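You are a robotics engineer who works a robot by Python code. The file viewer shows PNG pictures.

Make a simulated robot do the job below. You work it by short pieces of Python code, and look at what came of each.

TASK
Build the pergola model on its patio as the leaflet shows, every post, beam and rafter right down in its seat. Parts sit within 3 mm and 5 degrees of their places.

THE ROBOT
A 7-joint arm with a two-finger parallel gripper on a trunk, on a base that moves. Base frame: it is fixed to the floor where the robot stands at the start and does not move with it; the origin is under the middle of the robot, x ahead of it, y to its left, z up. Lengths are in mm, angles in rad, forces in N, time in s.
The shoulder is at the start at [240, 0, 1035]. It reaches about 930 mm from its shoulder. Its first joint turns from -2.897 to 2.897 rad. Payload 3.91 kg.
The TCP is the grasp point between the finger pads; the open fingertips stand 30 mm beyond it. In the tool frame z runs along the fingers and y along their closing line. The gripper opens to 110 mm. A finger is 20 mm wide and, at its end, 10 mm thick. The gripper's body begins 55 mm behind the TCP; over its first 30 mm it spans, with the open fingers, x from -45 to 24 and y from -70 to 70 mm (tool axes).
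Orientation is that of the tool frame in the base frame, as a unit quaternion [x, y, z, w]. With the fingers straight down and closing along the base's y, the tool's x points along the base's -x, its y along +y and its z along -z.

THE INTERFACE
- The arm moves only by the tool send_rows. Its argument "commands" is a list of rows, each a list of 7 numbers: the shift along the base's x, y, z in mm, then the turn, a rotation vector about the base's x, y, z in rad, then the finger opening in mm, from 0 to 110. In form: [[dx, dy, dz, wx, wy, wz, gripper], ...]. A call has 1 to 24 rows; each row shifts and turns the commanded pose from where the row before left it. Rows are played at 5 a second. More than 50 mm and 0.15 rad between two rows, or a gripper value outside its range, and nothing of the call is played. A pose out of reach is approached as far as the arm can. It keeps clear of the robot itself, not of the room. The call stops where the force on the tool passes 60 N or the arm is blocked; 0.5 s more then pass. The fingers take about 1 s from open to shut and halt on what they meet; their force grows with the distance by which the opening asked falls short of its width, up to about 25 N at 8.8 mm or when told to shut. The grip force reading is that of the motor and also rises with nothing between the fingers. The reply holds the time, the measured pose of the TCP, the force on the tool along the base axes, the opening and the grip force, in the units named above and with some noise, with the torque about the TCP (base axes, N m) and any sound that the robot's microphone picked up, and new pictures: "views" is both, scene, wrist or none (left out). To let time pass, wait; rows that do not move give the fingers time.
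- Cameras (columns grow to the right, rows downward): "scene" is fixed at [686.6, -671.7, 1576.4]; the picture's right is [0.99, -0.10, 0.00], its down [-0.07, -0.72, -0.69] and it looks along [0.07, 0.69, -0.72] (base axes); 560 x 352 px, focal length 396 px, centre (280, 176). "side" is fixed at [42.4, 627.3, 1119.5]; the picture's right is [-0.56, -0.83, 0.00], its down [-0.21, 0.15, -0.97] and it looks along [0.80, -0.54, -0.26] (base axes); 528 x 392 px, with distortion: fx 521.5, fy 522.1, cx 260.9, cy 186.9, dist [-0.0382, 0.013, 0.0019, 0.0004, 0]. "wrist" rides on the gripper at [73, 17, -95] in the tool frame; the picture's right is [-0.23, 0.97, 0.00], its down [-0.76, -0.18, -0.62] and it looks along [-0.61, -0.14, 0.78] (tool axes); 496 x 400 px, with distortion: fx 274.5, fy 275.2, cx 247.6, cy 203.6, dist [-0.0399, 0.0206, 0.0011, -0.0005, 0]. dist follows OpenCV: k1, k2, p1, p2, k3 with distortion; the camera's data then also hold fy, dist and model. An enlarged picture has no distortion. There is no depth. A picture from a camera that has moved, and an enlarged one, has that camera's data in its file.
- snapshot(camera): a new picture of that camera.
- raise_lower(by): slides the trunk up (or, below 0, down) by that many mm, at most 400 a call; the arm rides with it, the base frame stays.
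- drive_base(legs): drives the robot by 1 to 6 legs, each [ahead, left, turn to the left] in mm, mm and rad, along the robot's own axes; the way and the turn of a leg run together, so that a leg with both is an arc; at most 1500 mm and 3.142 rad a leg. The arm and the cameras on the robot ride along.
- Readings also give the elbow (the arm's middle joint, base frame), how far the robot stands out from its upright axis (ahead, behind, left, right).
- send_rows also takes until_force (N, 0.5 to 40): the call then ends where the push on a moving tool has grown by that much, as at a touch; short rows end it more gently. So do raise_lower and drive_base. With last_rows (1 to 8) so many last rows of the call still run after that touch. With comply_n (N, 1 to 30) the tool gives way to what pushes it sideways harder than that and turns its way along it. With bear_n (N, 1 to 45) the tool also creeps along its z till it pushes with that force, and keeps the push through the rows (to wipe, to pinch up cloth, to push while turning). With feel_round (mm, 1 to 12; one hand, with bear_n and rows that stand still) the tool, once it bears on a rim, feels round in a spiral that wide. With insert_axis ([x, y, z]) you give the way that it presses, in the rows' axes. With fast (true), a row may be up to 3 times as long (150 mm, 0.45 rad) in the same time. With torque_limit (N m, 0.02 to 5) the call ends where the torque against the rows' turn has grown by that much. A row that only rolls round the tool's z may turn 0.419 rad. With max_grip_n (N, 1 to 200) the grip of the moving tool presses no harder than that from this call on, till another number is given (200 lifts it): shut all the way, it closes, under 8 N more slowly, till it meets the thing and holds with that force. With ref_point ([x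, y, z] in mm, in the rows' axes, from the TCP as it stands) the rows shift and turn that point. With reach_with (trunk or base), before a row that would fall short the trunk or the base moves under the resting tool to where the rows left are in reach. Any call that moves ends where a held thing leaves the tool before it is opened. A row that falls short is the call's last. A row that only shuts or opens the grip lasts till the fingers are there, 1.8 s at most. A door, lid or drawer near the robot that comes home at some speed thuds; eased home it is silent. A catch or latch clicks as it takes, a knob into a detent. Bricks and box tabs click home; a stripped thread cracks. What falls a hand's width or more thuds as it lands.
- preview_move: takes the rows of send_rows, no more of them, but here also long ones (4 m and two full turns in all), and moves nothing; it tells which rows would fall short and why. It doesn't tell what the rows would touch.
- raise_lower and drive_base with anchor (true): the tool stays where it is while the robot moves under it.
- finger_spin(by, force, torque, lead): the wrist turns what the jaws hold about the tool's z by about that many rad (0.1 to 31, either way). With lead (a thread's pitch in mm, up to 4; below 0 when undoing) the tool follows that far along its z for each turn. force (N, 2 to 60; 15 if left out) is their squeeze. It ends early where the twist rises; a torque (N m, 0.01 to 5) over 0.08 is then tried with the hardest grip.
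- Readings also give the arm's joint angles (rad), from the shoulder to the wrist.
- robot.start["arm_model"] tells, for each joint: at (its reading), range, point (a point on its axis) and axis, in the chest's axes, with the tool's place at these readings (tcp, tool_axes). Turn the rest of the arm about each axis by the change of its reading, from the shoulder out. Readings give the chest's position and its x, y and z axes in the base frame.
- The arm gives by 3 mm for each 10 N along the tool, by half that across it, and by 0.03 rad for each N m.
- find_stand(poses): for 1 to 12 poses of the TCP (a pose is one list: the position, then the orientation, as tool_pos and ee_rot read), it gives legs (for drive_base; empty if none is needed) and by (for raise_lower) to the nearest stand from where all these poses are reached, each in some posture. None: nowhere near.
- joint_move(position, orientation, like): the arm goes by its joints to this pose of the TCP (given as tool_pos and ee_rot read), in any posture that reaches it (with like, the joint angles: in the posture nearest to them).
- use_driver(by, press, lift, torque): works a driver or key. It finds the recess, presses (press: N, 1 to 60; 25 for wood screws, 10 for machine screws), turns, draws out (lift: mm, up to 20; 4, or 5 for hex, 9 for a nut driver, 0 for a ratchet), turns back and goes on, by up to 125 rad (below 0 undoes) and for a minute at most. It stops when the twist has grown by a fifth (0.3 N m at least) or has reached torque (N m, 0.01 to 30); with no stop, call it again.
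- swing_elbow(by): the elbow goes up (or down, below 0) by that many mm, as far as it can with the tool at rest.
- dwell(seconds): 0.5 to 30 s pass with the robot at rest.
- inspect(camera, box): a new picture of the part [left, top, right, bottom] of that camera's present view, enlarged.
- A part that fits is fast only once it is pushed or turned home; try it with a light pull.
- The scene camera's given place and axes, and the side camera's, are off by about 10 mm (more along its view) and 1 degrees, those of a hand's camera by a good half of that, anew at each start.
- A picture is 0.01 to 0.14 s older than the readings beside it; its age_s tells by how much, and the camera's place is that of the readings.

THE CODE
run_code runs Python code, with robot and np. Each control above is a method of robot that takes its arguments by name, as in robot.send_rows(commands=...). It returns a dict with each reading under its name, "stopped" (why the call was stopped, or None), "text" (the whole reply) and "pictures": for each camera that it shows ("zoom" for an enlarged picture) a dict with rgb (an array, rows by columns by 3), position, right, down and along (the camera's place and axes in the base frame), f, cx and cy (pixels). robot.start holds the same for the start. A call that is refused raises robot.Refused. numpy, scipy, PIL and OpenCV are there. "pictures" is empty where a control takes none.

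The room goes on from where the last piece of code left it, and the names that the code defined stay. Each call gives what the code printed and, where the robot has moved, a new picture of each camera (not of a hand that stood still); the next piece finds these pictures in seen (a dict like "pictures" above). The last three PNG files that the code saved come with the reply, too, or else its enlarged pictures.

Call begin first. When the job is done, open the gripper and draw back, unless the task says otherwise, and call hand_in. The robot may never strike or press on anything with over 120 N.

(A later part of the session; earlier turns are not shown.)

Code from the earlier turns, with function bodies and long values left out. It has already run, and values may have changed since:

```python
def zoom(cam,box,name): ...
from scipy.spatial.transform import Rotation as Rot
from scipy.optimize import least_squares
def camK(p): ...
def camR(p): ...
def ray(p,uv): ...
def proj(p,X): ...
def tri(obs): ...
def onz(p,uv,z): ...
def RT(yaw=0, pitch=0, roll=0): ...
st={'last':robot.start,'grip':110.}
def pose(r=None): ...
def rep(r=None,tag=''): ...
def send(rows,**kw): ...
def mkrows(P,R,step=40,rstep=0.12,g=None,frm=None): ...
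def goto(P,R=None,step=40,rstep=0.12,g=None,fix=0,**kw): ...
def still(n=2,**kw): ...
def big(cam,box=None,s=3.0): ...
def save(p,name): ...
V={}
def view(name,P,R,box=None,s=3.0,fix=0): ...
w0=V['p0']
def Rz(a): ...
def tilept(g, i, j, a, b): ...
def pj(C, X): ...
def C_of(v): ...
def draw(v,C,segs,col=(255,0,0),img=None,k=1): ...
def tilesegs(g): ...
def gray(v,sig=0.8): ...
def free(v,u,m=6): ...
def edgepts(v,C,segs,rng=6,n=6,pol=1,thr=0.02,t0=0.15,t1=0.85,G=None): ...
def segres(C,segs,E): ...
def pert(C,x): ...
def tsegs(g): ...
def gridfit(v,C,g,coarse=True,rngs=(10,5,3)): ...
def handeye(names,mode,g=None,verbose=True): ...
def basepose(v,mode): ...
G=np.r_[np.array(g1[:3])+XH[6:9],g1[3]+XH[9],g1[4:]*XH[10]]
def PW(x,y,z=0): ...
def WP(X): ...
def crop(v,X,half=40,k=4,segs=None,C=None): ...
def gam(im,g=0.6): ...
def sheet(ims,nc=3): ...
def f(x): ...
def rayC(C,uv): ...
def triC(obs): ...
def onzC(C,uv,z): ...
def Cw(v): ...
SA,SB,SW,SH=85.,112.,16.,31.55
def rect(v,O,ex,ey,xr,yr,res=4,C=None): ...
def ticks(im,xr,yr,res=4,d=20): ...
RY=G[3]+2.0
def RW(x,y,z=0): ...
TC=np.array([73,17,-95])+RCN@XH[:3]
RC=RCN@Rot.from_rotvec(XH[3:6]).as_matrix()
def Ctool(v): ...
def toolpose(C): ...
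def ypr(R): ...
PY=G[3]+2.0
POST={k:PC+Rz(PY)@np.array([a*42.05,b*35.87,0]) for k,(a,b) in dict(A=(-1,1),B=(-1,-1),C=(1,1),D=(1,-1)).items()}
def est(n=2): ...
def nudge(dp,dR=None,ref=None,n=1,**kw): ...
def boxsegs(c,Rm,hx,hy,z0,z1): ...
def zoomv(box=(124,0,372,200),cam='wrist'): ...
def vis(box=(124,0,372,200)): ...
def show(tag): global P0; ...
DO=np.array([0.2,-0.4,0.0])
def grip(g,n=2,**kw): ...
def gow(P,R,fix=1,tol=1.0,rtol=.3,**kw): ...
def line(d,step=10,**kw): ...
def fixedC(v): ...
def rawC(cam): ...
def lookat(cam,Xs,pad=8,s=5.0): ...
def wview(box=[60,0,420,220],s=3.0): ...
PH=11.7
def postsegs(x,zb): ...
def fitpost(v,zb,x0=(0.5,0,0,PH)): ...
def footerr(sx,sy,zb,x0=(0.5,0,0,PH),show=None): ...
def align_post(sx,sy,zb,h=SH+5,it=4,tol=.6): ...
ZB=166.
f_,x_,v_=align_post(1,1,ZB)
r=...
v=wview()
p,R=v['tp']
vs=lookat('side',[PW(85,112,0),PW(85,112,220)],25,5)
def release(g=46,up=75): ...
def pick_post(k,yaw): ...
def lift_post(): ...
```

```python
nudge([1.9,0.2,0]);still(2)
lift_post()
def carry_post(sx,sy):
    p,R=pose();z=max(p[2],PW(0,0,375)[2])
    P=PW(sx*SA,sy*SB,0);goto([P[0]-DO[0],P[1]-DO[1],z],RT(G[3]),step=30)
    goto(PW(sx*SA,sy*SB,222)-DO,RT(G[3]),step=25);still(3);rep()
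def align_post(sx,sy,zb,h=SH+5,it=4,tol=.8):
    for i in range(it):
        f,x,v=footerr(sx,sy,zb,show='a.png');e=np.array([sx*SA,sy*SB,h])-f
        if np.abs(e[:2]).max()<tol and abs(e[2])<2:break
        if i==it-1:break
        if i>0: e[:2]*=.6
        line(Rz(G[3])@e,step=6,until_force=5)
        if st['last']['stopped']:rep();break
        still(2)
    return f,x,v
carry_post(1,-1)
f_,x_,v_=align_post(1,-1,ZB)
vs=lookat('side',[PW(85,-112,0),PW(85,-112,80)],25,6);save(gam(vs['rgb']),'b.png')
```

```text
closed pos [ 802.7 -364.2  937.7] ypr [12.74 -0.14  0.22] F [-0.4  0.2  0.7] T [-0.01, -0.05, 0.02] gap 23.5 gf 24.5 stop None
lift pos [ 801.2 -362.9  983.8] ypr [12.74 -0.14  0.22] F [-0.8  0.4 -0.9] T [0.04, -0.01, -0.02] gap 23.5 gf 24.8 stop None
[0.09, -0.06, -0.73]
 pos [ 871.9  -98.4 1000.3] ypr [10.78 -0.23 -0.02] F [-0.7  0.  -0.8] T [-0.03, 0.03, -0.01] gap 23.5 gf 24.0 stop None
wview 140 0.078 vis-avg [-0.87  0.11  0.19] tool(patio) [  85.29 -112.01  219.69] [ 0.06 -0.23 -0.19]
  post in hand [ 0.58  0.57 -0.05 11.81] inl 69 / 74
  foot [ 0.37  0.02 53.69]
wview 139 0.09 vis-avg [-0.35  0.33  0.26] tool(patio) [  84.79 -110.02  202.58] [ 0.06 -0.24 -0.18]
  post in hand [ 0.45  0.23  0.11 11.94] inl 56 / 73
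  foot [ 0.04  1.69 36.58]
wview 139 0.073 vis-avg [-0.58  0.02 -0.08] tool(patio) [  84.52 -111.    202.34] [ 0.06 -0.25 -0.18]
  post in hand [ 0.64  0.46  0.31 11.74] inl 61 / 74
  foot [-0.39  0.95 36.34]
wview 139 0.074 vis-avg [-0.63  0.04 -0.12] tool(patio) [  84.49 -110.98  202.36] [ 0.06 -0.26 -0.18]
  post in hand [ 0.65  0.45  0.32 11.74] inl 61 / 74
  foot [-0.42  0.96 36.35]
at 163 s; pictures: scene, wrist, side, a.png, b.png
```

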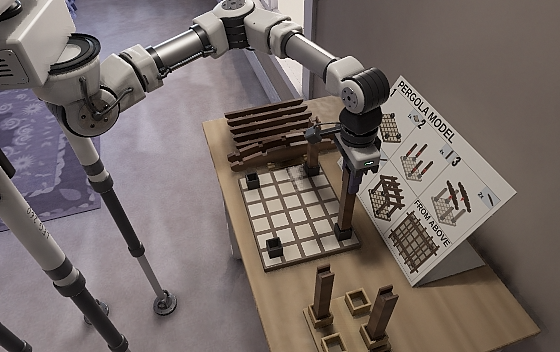

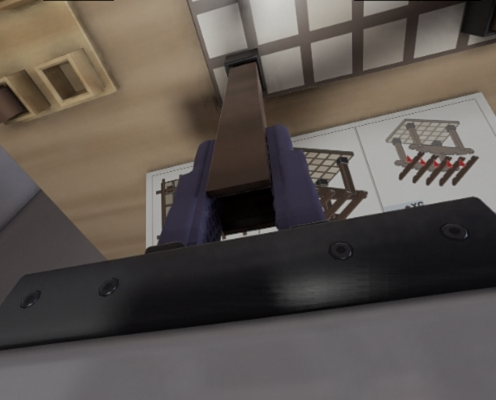

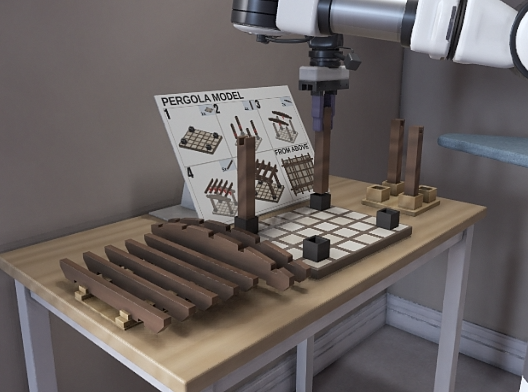

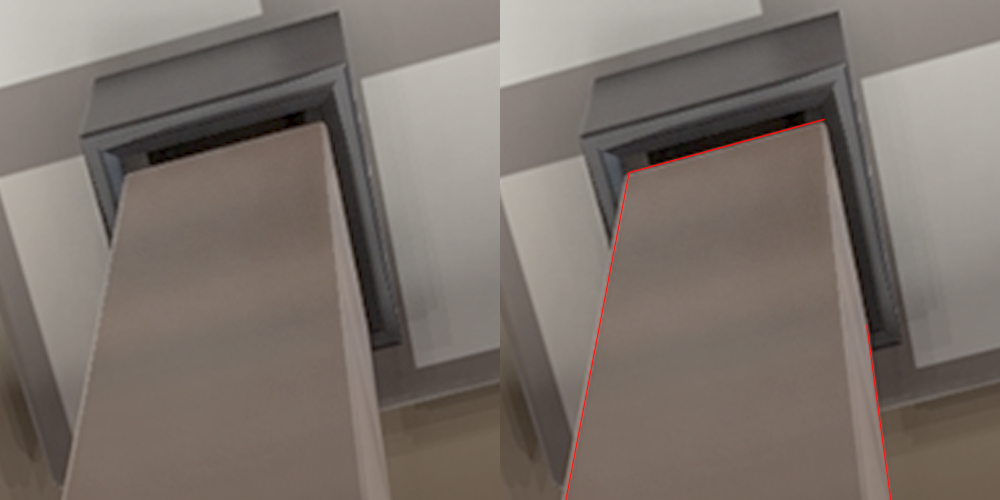

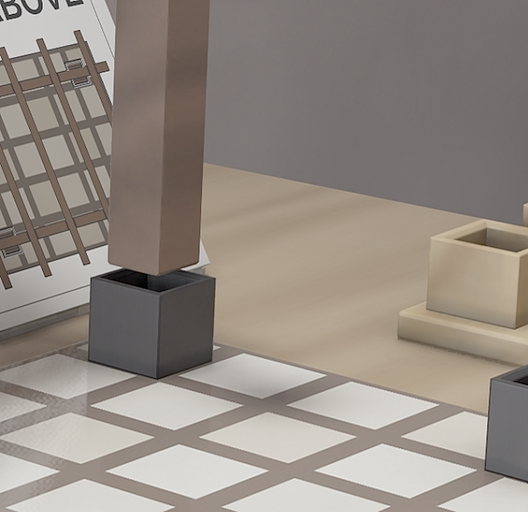

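```python
def insert_post(sx,sy,f,x):
    e=np.array([sx*SA,sy*SB])-f[:2]
    r=line(Rz(G[3])@np.array([e[0]*.4,e[1]*.4,-3]),step=3,until_force=5)
    r=line([0,0,-12],step=2,until_force=5);rep()
    if not r['stopped']:
        still(3);print(st['last']['mean force'])
        r=line([0,0,-26],step=2,until_force=5);rep()
    still(4);print(st['last']['mean force'])
    v=wview();p,R=v['tp'];f=WP(p+R.apply([x[0],x[1],ZB]));print('foot',f);return f
f=insert_post(1,-1,f_,x_)
if abs(f[2])<1.2:
    release();pick_post('D',PY+90)
```

```text
pos [871.4 -99.4 969. ] ypr [10.78 -0.34 -0.03] F [ 0.4 -0.2  0.5] T [0.08, 0.03, 0.01] gap 23.5 gf 23.8 stop None
[-0.16, 0.31, -0.16]
 pos [871.1 -98.7 946.1] ypr [10.78  0.    0.  ] F [0.3 0.3 0.2] T [0.11, -0.06, 0.02] gap 23.5 gf 24.1 stop stopped in row 13: the force on the tool changed by as much as was asked; the commanded pose now lies on the row's line, as far along as the tool got
[0.55, 1.59, 0.13]
wview 128 0.09 vis-avg [-0.54  0.3   0.17] tool(patio) [  83.63 -112.29  165.33] [ 0.07 -0.06 -0.02]
foot [  83.14 -111.88   -0.67]
released pos [ 871.   -99.3 1020.8] ypr [10.9   0.02 -0.23] F [-0.8  0.1  0.7] T [0.02, -0.03, 0.05] gap 45.6 gf 0.1 stop None
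  err [ 0.24 -0.21 -1.19] [0.28 0.04 0.08]
  err [-0.41 -0.6   0.48] [0.24 0.08 0.02]
down pos [ 882.6 -345.   936.9] ypr [102.66   0.25  -0.05] F [ 0.3  0.3 -0.4] T [0.0, 0.0, -0.02] gap 49.7 gf 0.2 stop None
[ -0.36   0.54 -20.27] [102.61   0.3    0.03]
at 186 s; pictures: scene, wrist, side, c.png
```

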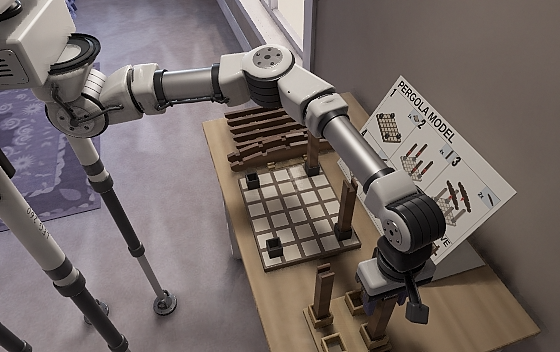

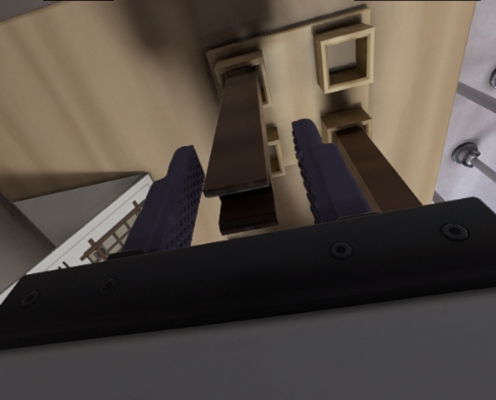

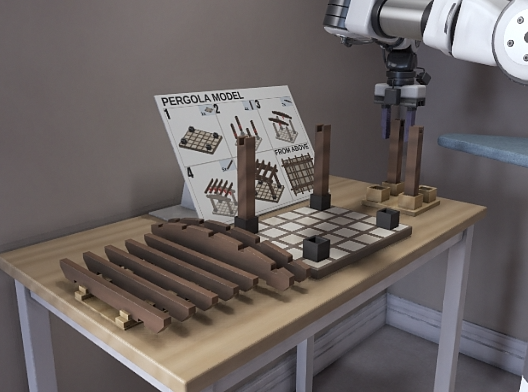

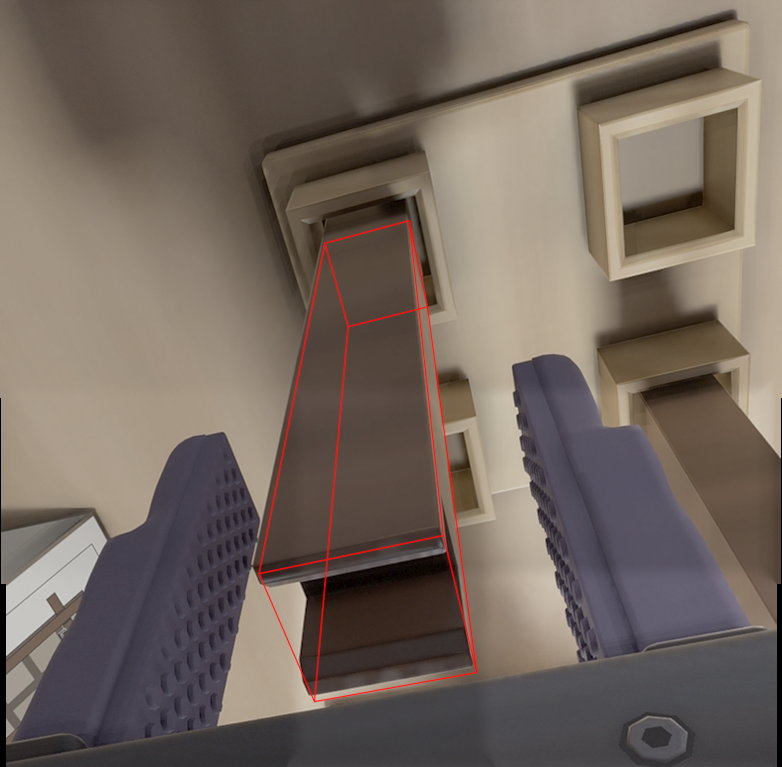

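```python
nudge([1.0,0,0]);still(2)
lift_post()
carry_post(-1,1)
f_,x_,v_=align_post(-1,1,ZB-.5,it=3)
vs=lookat('side',[PW(-85,112,0),PW(-85,112,80)],25,6);save(gam(vs['rgb']),'b.png')
```

```text
closed pos [ 883.4 -346.6  936.5] ypr [102.66   0.25  -0.05] F [-0.1  0.2  1.2] T [0.01, 0.02, 0.02] gap 23.6 gf 24.9 stop None
lift pos [ 884.6 -346.2  981.2] ypr [102.66   0.32   0.04] F [ 1.   1.1 -1. ] T [-0.01, 0.01, 0.0] gap 23.6 gf 24.5 stop None
[0.2, 0.03, -0.87]
 pos [ 666.    89.2 1004.2] ypr [10.33 -0.35  0.08] F [-0.1 -0.3 -1.4] T [-0.03, -0.02, 0.01] gap 23.6 gf 24.6 stop None
wview 317 0.142 vis-avg [-0.13  0.89  0.07] tool(patio) [-81.25 111.87 223.99] [-0.35 -0.46 -0.02]
  post in hand [ 0.39  0.21  0.07 11.88] inl 69 / 74
  foot [ 4.68  0.03 58.49]
wview 291 0.278 vis-avg [-0.2   0.1  -0.28] tool(patio) [-86.58 111.36 200.89] [-0.35 -0.56  0.03]
  post in hand [ 0.28  0.    0.15 11.97] inl 65 / 71
  foot [-0.23 -0.56 35.4 ]
at 205 s; pictures: scene, wrist, side, a.png, b.png
```

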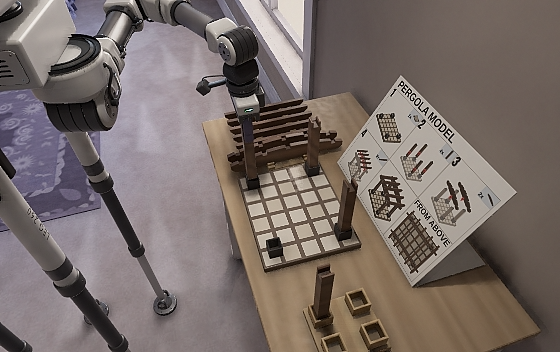

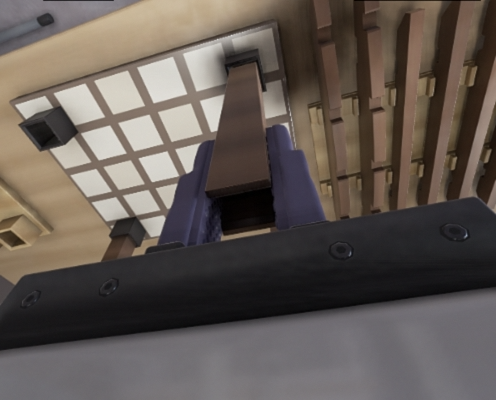

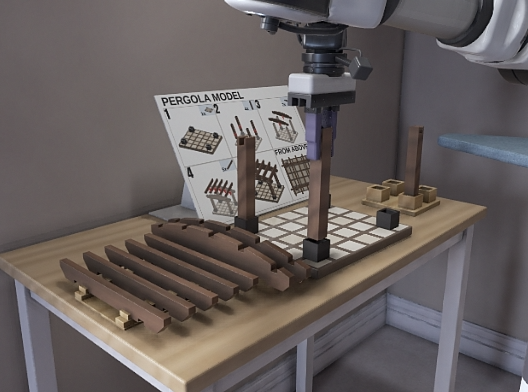

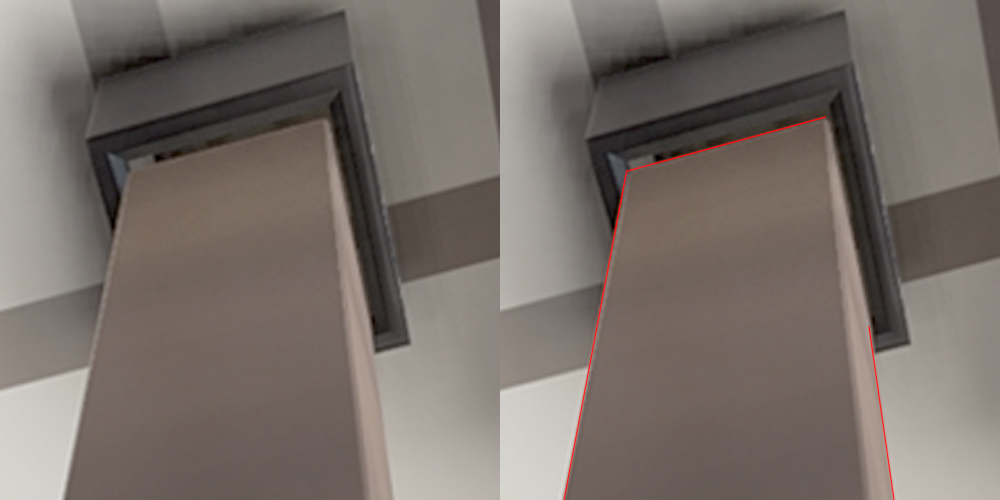

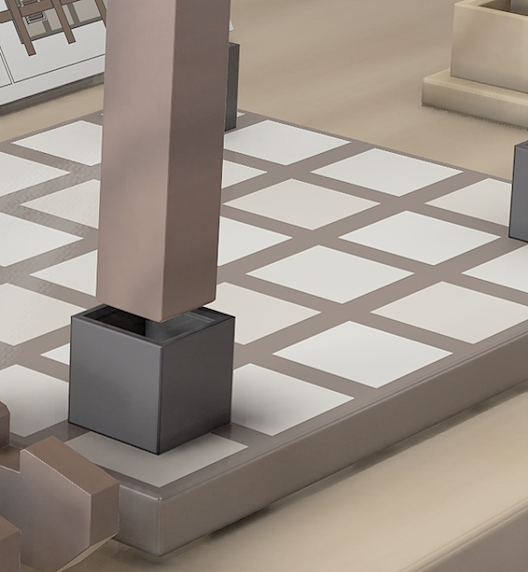

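```python
f=insert_post(-1,1,f_,x_)
if abs(f[2])<1.6:
    release();pick_post('A',PY+90)
```

```text
pos [661.1  90.2 967.6] ypr [10.33 -0.35  0.08] F [-0.5 -0.4 -0.6] T [-0.06, -0.04, 0.01] gap 23.6 gf 24.4 stop None
[-0.12, -0.05, -0.96]
 pos [663.3  90.5 945.3] ypr [10.33 -0.35  0.08] F [1.5 1.3 0.3] T [0.0, -0.15, 0.04] gap 23.6 gf 24.2 stop stopped in row 13: the force on the tool changed by as much as was asked; the commanded pose now lies on the row's line, as far along as the tool got
[1.28, 0.24, 0.12]
wview 234 0.192 vis-avg [-0.85 -0.33 -0.16] tool(patio) [-85.97 111.58 164.6 ] [-0.3  -0.64  0.09]
foot [-84.4  111.83  -1.39]
released pos [ 660.8   89.  1020.8] ypr [10.55  0.    0.  ] F [ 0.2 -0.2  0.6] T [-0.04, -0.02, 0.0] gap 45.8 gf 0.2 stop None
  err [ 2.03  0.63 -0.63] [ 0.23  0.42 -0.01]
  err [ 0.23 -1.2   0.55] [ 0.19 -0.22  0.04]
down pos [ 786.6 -294.9  939.3] ypr [102.82   0.14   0.18] F [ 0.7 -0.1  0.3] T [0.0, -0.01, -0.02] gap 50.0 gf 0.0 stop None
[  1.85  -0.53 -17.59] [102.78   0.15   0.15]
at 228 s; pictures: scene, wrist, side, c.png
```

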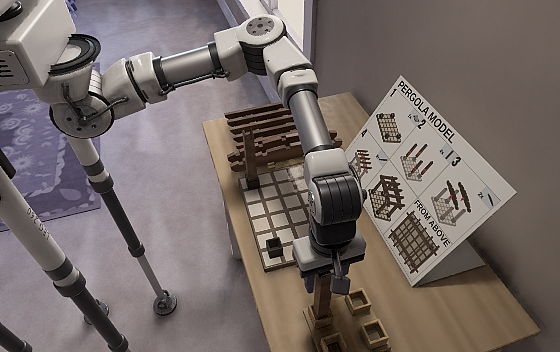

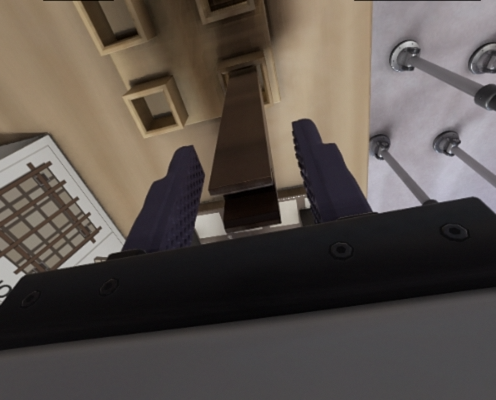

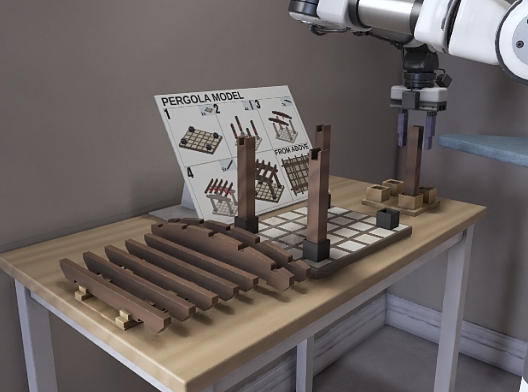

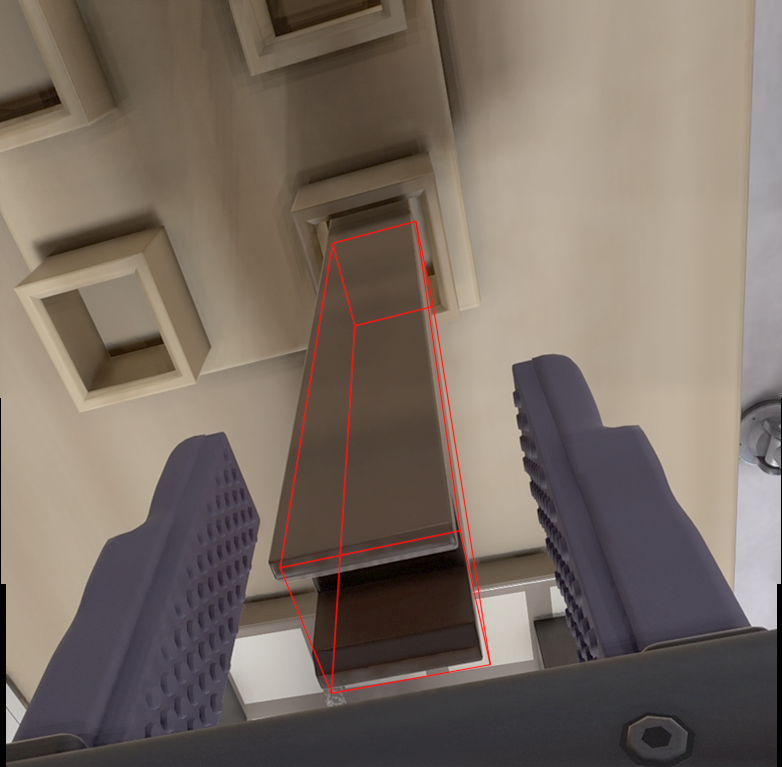

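```python
nudge([-0.9,0,-2]);still(2)
lift_post()
carry_post(-1,-1)
f_,x_,v_=align_post(-1,-1,ZB-.5,it=4)
vs=lookat('side',[PW(-85,-112,0),PW(-85,-112,80)],25,6);save(gam(vs['rgb']),'b.png')
```

```text
closed pos [ 784.5 -294.2  937. ] ypr [102.66   0.23   0.11] F [ 0.1  1.  -0.1] T [-0.01, -0.03, -0.02] gap 23.7 gf 24.5 stop None
lift pos [ 784.6 -295.4  981.4] ypr [102.66   0.23   0.11] F [-0.3 -0.1 -1. ] T [0.0, 0.01, 0.01] gap 23.7 gf 24.0 stop None
[0.24, 0.19, -0.59]
 pos [ 707.5 -131.7 1002. ] ypr [10.44  0.    0.  ] F [ 0.7  0.2 -0.6] T [0.0, -0.01, -0.02] gap 23.7 gf 24.2 stop None
wview 304 0.178 vis-avg [-0.17  1.26  0.32] tool(patio) [ -81.89 -112.46  221.57] [-0.2  -0.16 -0.12]
  post in hand [ 0.09 -0.03 -0.02 12.  ] inl 61 / 75
  foot [ 3.48 -0.83 56.07]
wview 278 0.186 vis-avg [-0.56  0.81  0.02] tool(patio) [ -86.72 -111.84  202.94] [-0.2  -0.17 -0.03]
  post in hand [ 0.03  0.01 -0.11 12.02] inl 67 / 74
  foot [-1.25  0.08 37.45]
wview 278 0.292 vis-avg [-0.37 -0.01 -0.  ] tool(patio) [ -85.71 -112.01  201.87] [-0.2  -0.17 -0.06]
  post in hand [ 0.1   0.03 -0.1  12.  ] inl 67 / 75
  foot [-0.32 -0.16 36.37]
at 247 s; pictures: scene, wrist, side, a.png, b.png
```

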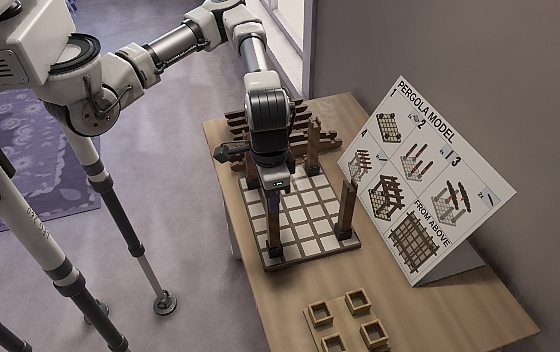

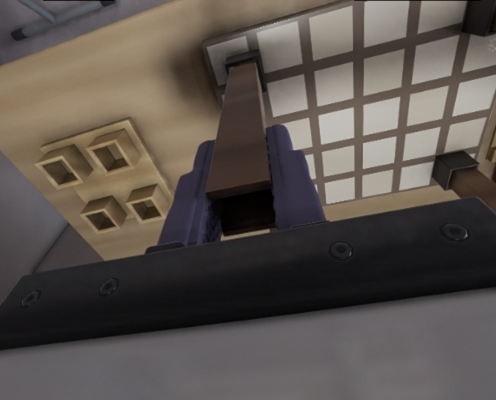

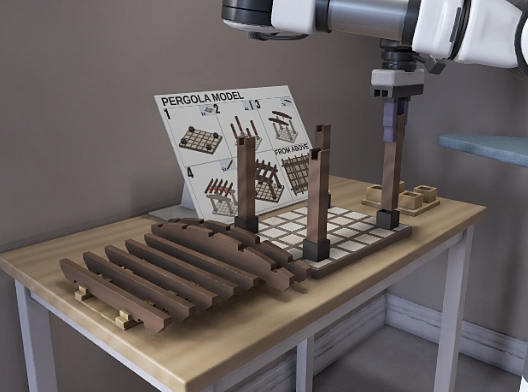

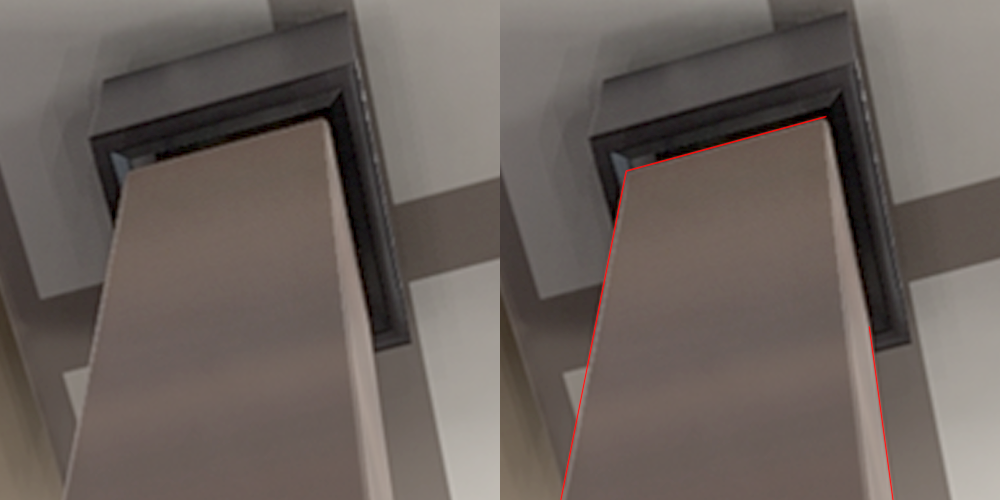

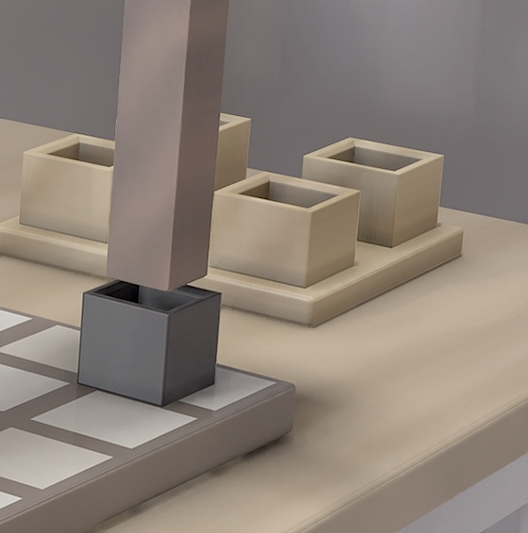

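```python
f=insert_post(-1,-1,f_,x_)
assert abs(f[2])<2
release()
line([0,0,50],step=25)
view('t0',PW(10,0,340),RT(G[3],12))
V['t0']['C'],E,rms=gridfit(V['t0'],Cw(V['t0']),G,False,(6,3,2));print(len(E),rms,V['t0']['C'][0]-Cw(V['t0'])[0])
Q=[(1,1),(1,-1),(-1,1),(-1,-1)]
sg=sum([boxsegs(PW(a*SA,b*SB,0),Rz(G[3]),11.8,11.8,SH,185) for a,b in Q],[])
save(gam(draw(V['t0'],V['t0']['C'],sg)),'a.png')
vs=lookat('side',[PW(a*SA,b*SB,z) for a,b in Q for z in(0,190)],12,6)
save(gam(draw(vs,vs['C'],sg)),'b.png')
save(gam(sheet([crop(vs,PW(a*SA,b*SB,178),22) for a,b in Q],2)),'c.png')
```

```text
pos [ 703.3 -131.7  966.5] ypr [10.67 -0.48  0.19] F [ 1.7  0.2 -0.2] T [0.13, -0.13, 0.01] gap 23.7 gf 24.4 stop None
[1.27, 0.5, -1.15]
 pos [ 703.6 -131.7  945.1] ypr [10.55 -0.34 -0.03] F [1.2 0.7 0.5] T [0.06, -0.19, 0.02] gap 23.7 gf 24.1 stop stopped in row 13: the force on the tool changed by as much as was asked; the commanded pose now lies on the row's line, as far along as the tool got
[1.6, 0.14, 0.2]
wview 221 0.157 vis-avg [-0.84  1.    0.46] tool(patio) [ -86.11 -112.22  164.73] [-0.06 -0.38 -0.02]
foot [ -85.11 -112.24   -1.27]
released pos [ 703.2 -132.3 1021.1] ypr [10.67  0.1   0.12] F [ 0.9  0.1 -0.2] T [-0.03, -0.04, 0.01] gap 45.6 gf 0.0 stop None
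t0 pos [ 780.2    0.  1119.9] ypr [10.59 11.9  -0.28] F [ 0.5 -0.6  0.1] T [0.01, 0.04, -0.03] gap 45.6 gf 0.1 stop None
   camoff [ 72.85  15.98 -95.71] q [-0.981, 1.868, 1.311, 1.824, 1.021, 1.824, 2.005]
551 0.08188707078205361 [-0.75 -0.96  0.62]
at 262 s; pictures: scene, wrist, side, a.png, b.png, c.png
```

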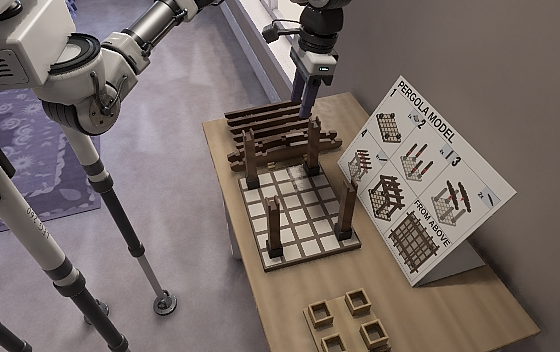

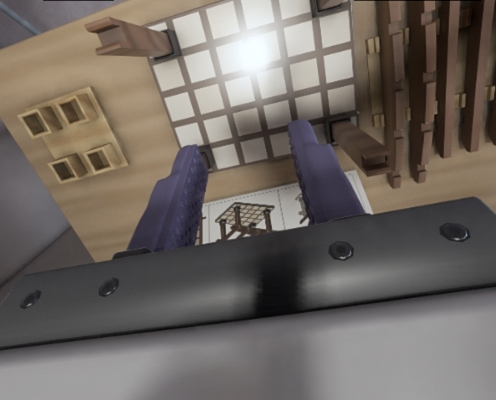

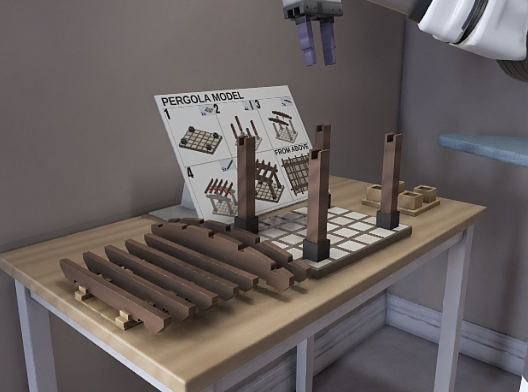

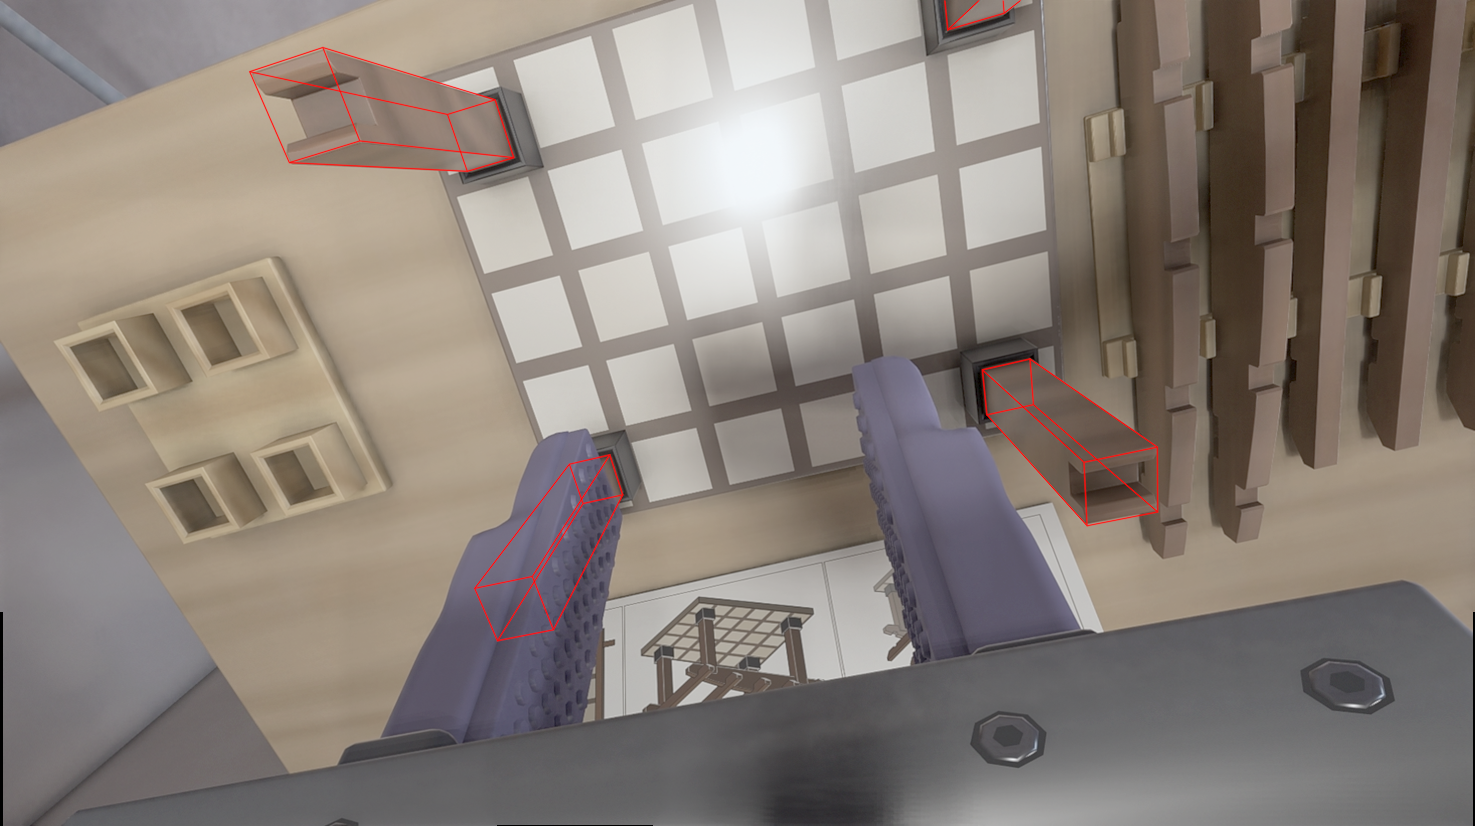

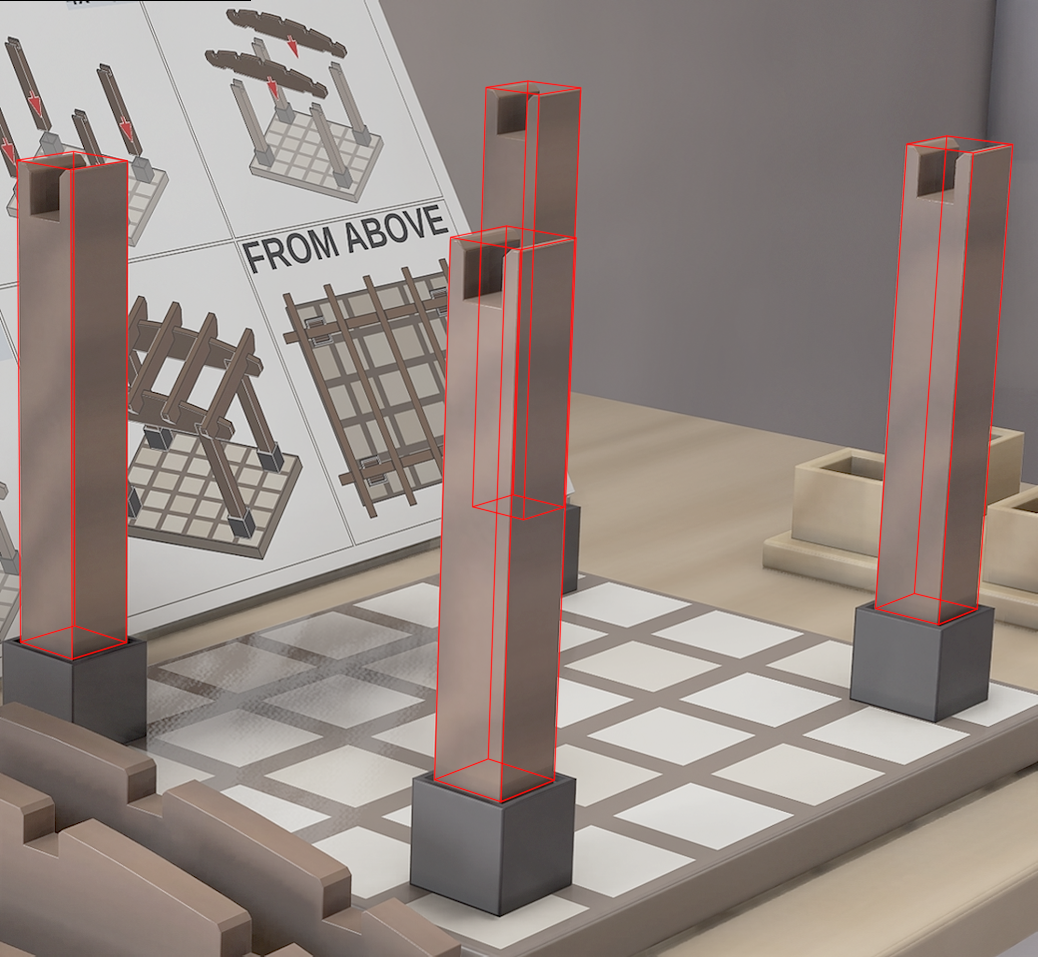

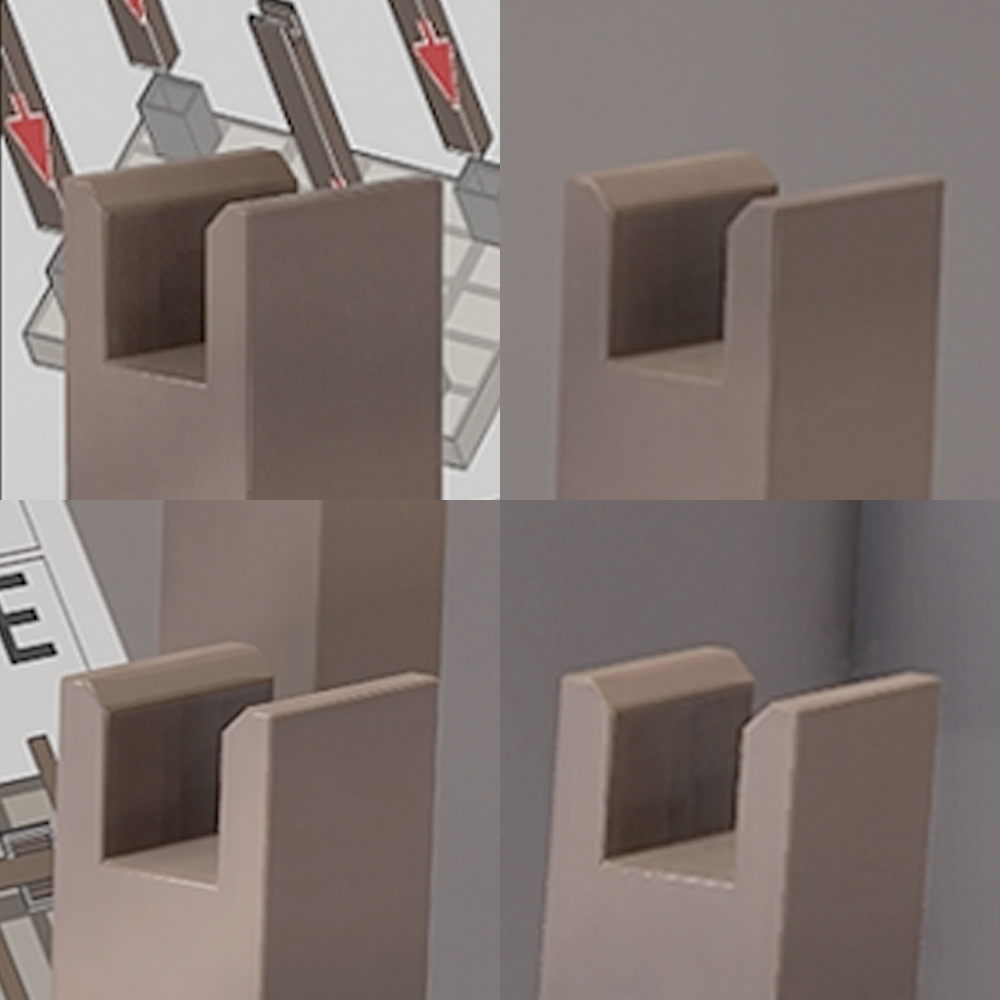

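```python
grip(24,3)
goto(RW(-10,-40,240)-DO,RT(RY));still(3)
v=wview([0,0,496,280]);p,R=v['tp'];Rm=R.as_matrix()
Ct=Ctool(w0)
for uv in[(1100,310),(1170,375),(1225,375),(1300,440),(1440,560)]:
    o,d=rayC(Ct,uv);print([ (o+d*(xx-o[0])/d[0]).round(1) for xx in(9,-9)])
def tb(x0,x1,y0,y1,z0,z1): return boxsegs(p+Rm@[(x0+x1)/2,(y0+y1)/2,0],Rm,(x1-x0)/2,(y1-y0)/2,z0,z1)
sg=tb(-45,24,-70,70,-85,-55)
vs=lookat('side',[p+[0,0,-40],p+[0,0,200]],80,3);vc=lookat('scene',[p+[0,0,-40],p+[0,0,200]],60,4)
save(gam(draw(vs,vs['C'],sg)),'a.png');save(gam(draw(vc,vc['C'],sg)),'b.png');save(gam(v['rgb']),'c.png')
```

```text
wview 399 0.106 vis-avg [ 0.17 -0.7   0.14] tool(patio) [ 21.28 227.3  239.21] [2.05 0.14 0.03]
[array([ 9. , 64.4, 30.3]), array([-9. , 79.1, 70.9])]
[array([ 9. , 64.7,  4.4]), array([-9. , 79.5, 36.8])]
[array([ 9. , 70.3,  1.2]), array([-9. , 86.9, 32.7])]
[array([  9. ,  70.2, -17. ]), array([-9. , 86.7,  8.7])]
[array([  9. ,  70.2, -40.5]), array([ -9. ,  86.7, -22. ])]
at 267 s; pictures: scene, wrist, side, a.png, b.png, c.png
```

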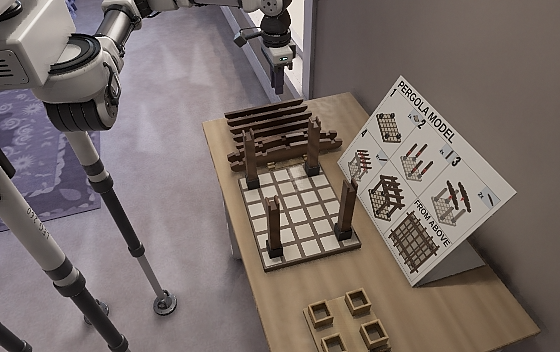

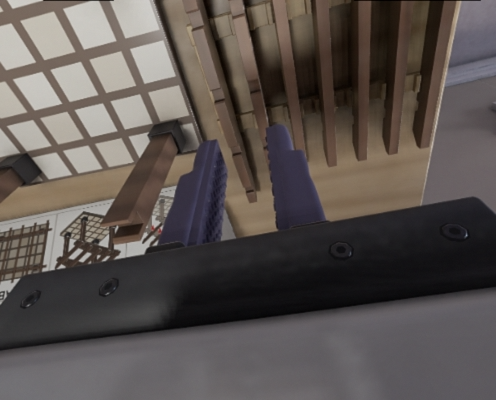

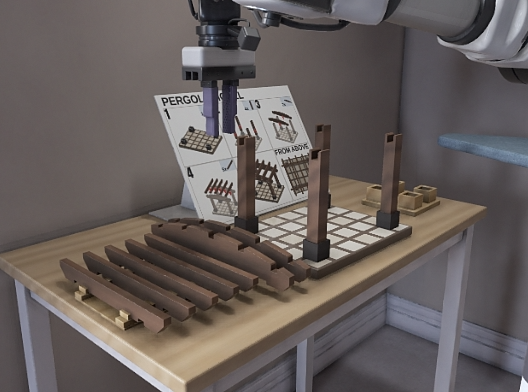

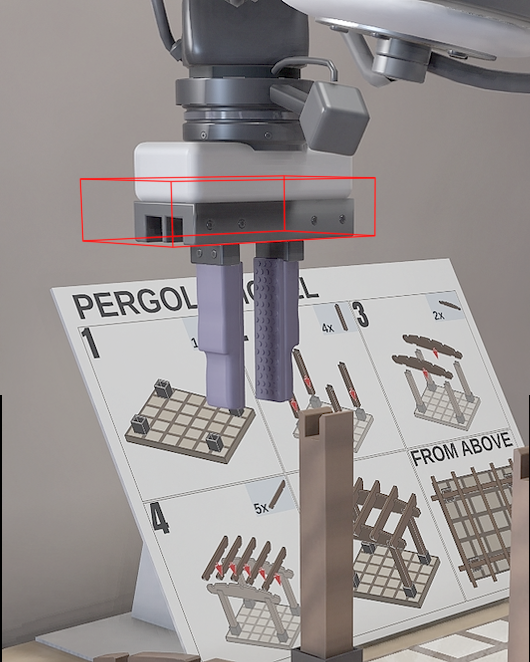

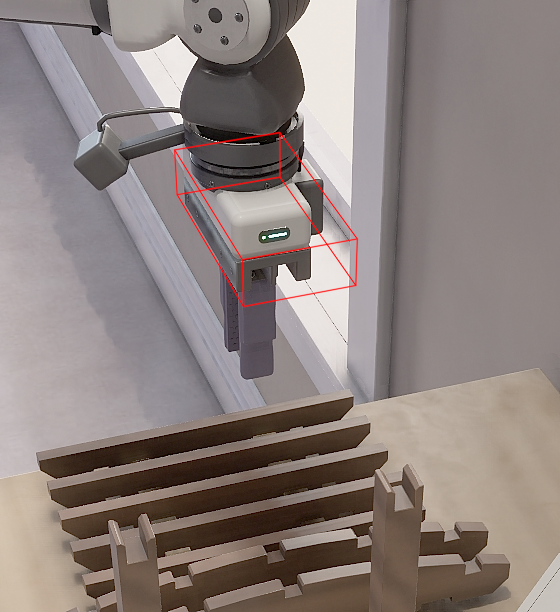

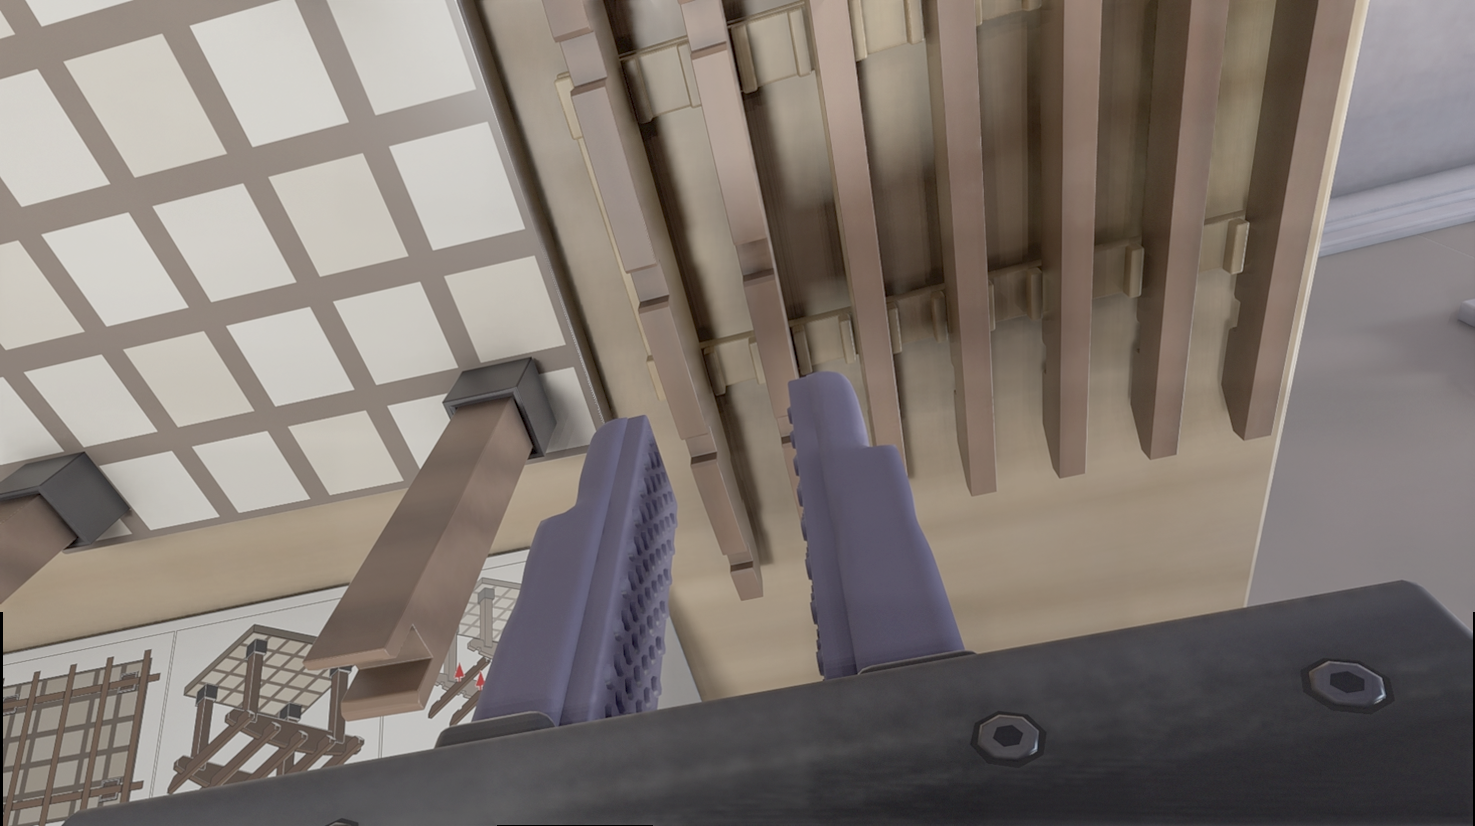

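```python
def gridfit(v,C,g,coarse=False,rngs=(6,3,2)):
    sg=tsegs(g)
    for k,rng in enumerate(rngs):
        E=edgepts(v,C,sg,rng,pol=1)
        s=least_squares(lambda x:segres(pert(C,x),sg,E),np.zeros(6),loss='soft_l1' if k==0 else 'cauchy',f_scale=.5 if k==0 else .2,x_scale=[1,1,1,.003,.003,.003]);C=pert(C,s.x)
    ok=np.abs(s.fun)<.6
    return C,[e for e,o in zip(E,ok) if o],np.sqrt(np.mean(s.fun[ok]**2))
def servo(P,R,it=3,tol=.8,rtol=.3,box=[0,0,496,220]):
    for i in range(it):
        still(2);v=wview(box);p,Rr=v['tp'];d=P-p;w=R*Rr.inv();wd=np.degrees(w.as_rotvec())
        print('  err',d,wd)
        bd=np.abs(d).max()>tol;bw=np.abs(wd).max()>rtol
        if not(bd or bw) or i==it-1:break
        nudge(d*(1 if np.linalg.norm(d)>2 else .65),Rot.from_rotvec(w.as_rotvec()*.8) if bw else None,n=max(1,int(np.linalg.norm(d)/5)))
    return v
B1=RW(-0.35,-80.4,0)
goto(B1+[0,0,240]-DO,RT(RY))
v=servo(B1+[0,0,240],RT(RY),it=2)
r=line([0,0,-150],step=10,until_force=4);rep()
assert not r['stopped']
v=servo(B1+[0,0,88],RT(RY))
p=v['tp'][0]
vs=lookat('side',[p+[0,0,-60],p+[0,0,200]],70,3);vc=lookat('scene',[p+[0,0,-60],p+[0,0,200]],50,4)
save(gam(vs['rgb']),'a.png');save(gam(vc['rgb']),'b.png');save(gam(draw(v,v['C'],boxsegs(B1,Rz(RY),6.4,5.85,34.5,44))),'c.png')
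```

```text
wview 378 0.088 vis-avg [-0.15 -0.13 -0.59] tool(patio) [ 40.98 191.8  241.31] [ 2.   -0.38 -0.15]
  err [-2.58 -0.5  -1.31] [ 0.06  0.41 -0.  ]
wview 392 0.086 vis-avg [-0.08  0.63  0.17] tool(patio) [ 39.04 191.37 240.28] [2.   0.09 0.  ]
  err [-0.74  0.28 -0.28] [ 0.02 -0.09  0.  ]
 pos [767.3 193.4 873.6] ypr [12.63  0.11  0.01] F [-0.5 -0.2  0.2] T [0.02, 0.0, -0.01] gap 24.1 gf 0.1 stop None
wview 177 0.055 vis-avg [ 0.16 -1.19 -1.01] tool(patio) [ 37.71 193.47  90.69] [ 2.    0.07 -0.01]
  err [ 0.95 -1.53 -2.69] [ 0.02 -0.07  0.  ]
wview 173 0.054 vis-avg [-0.37 -0.42  0.22] tool(patio) [ 38.76 192.19  88.47] [ 1.99  0.07 -0.  ]
  err [-0.32 -0.47 -0.47] [ 0.02 -0.07  0.01]
at 277 s; pictures: scene, wrist, side, a.png, b.png, c.png
```

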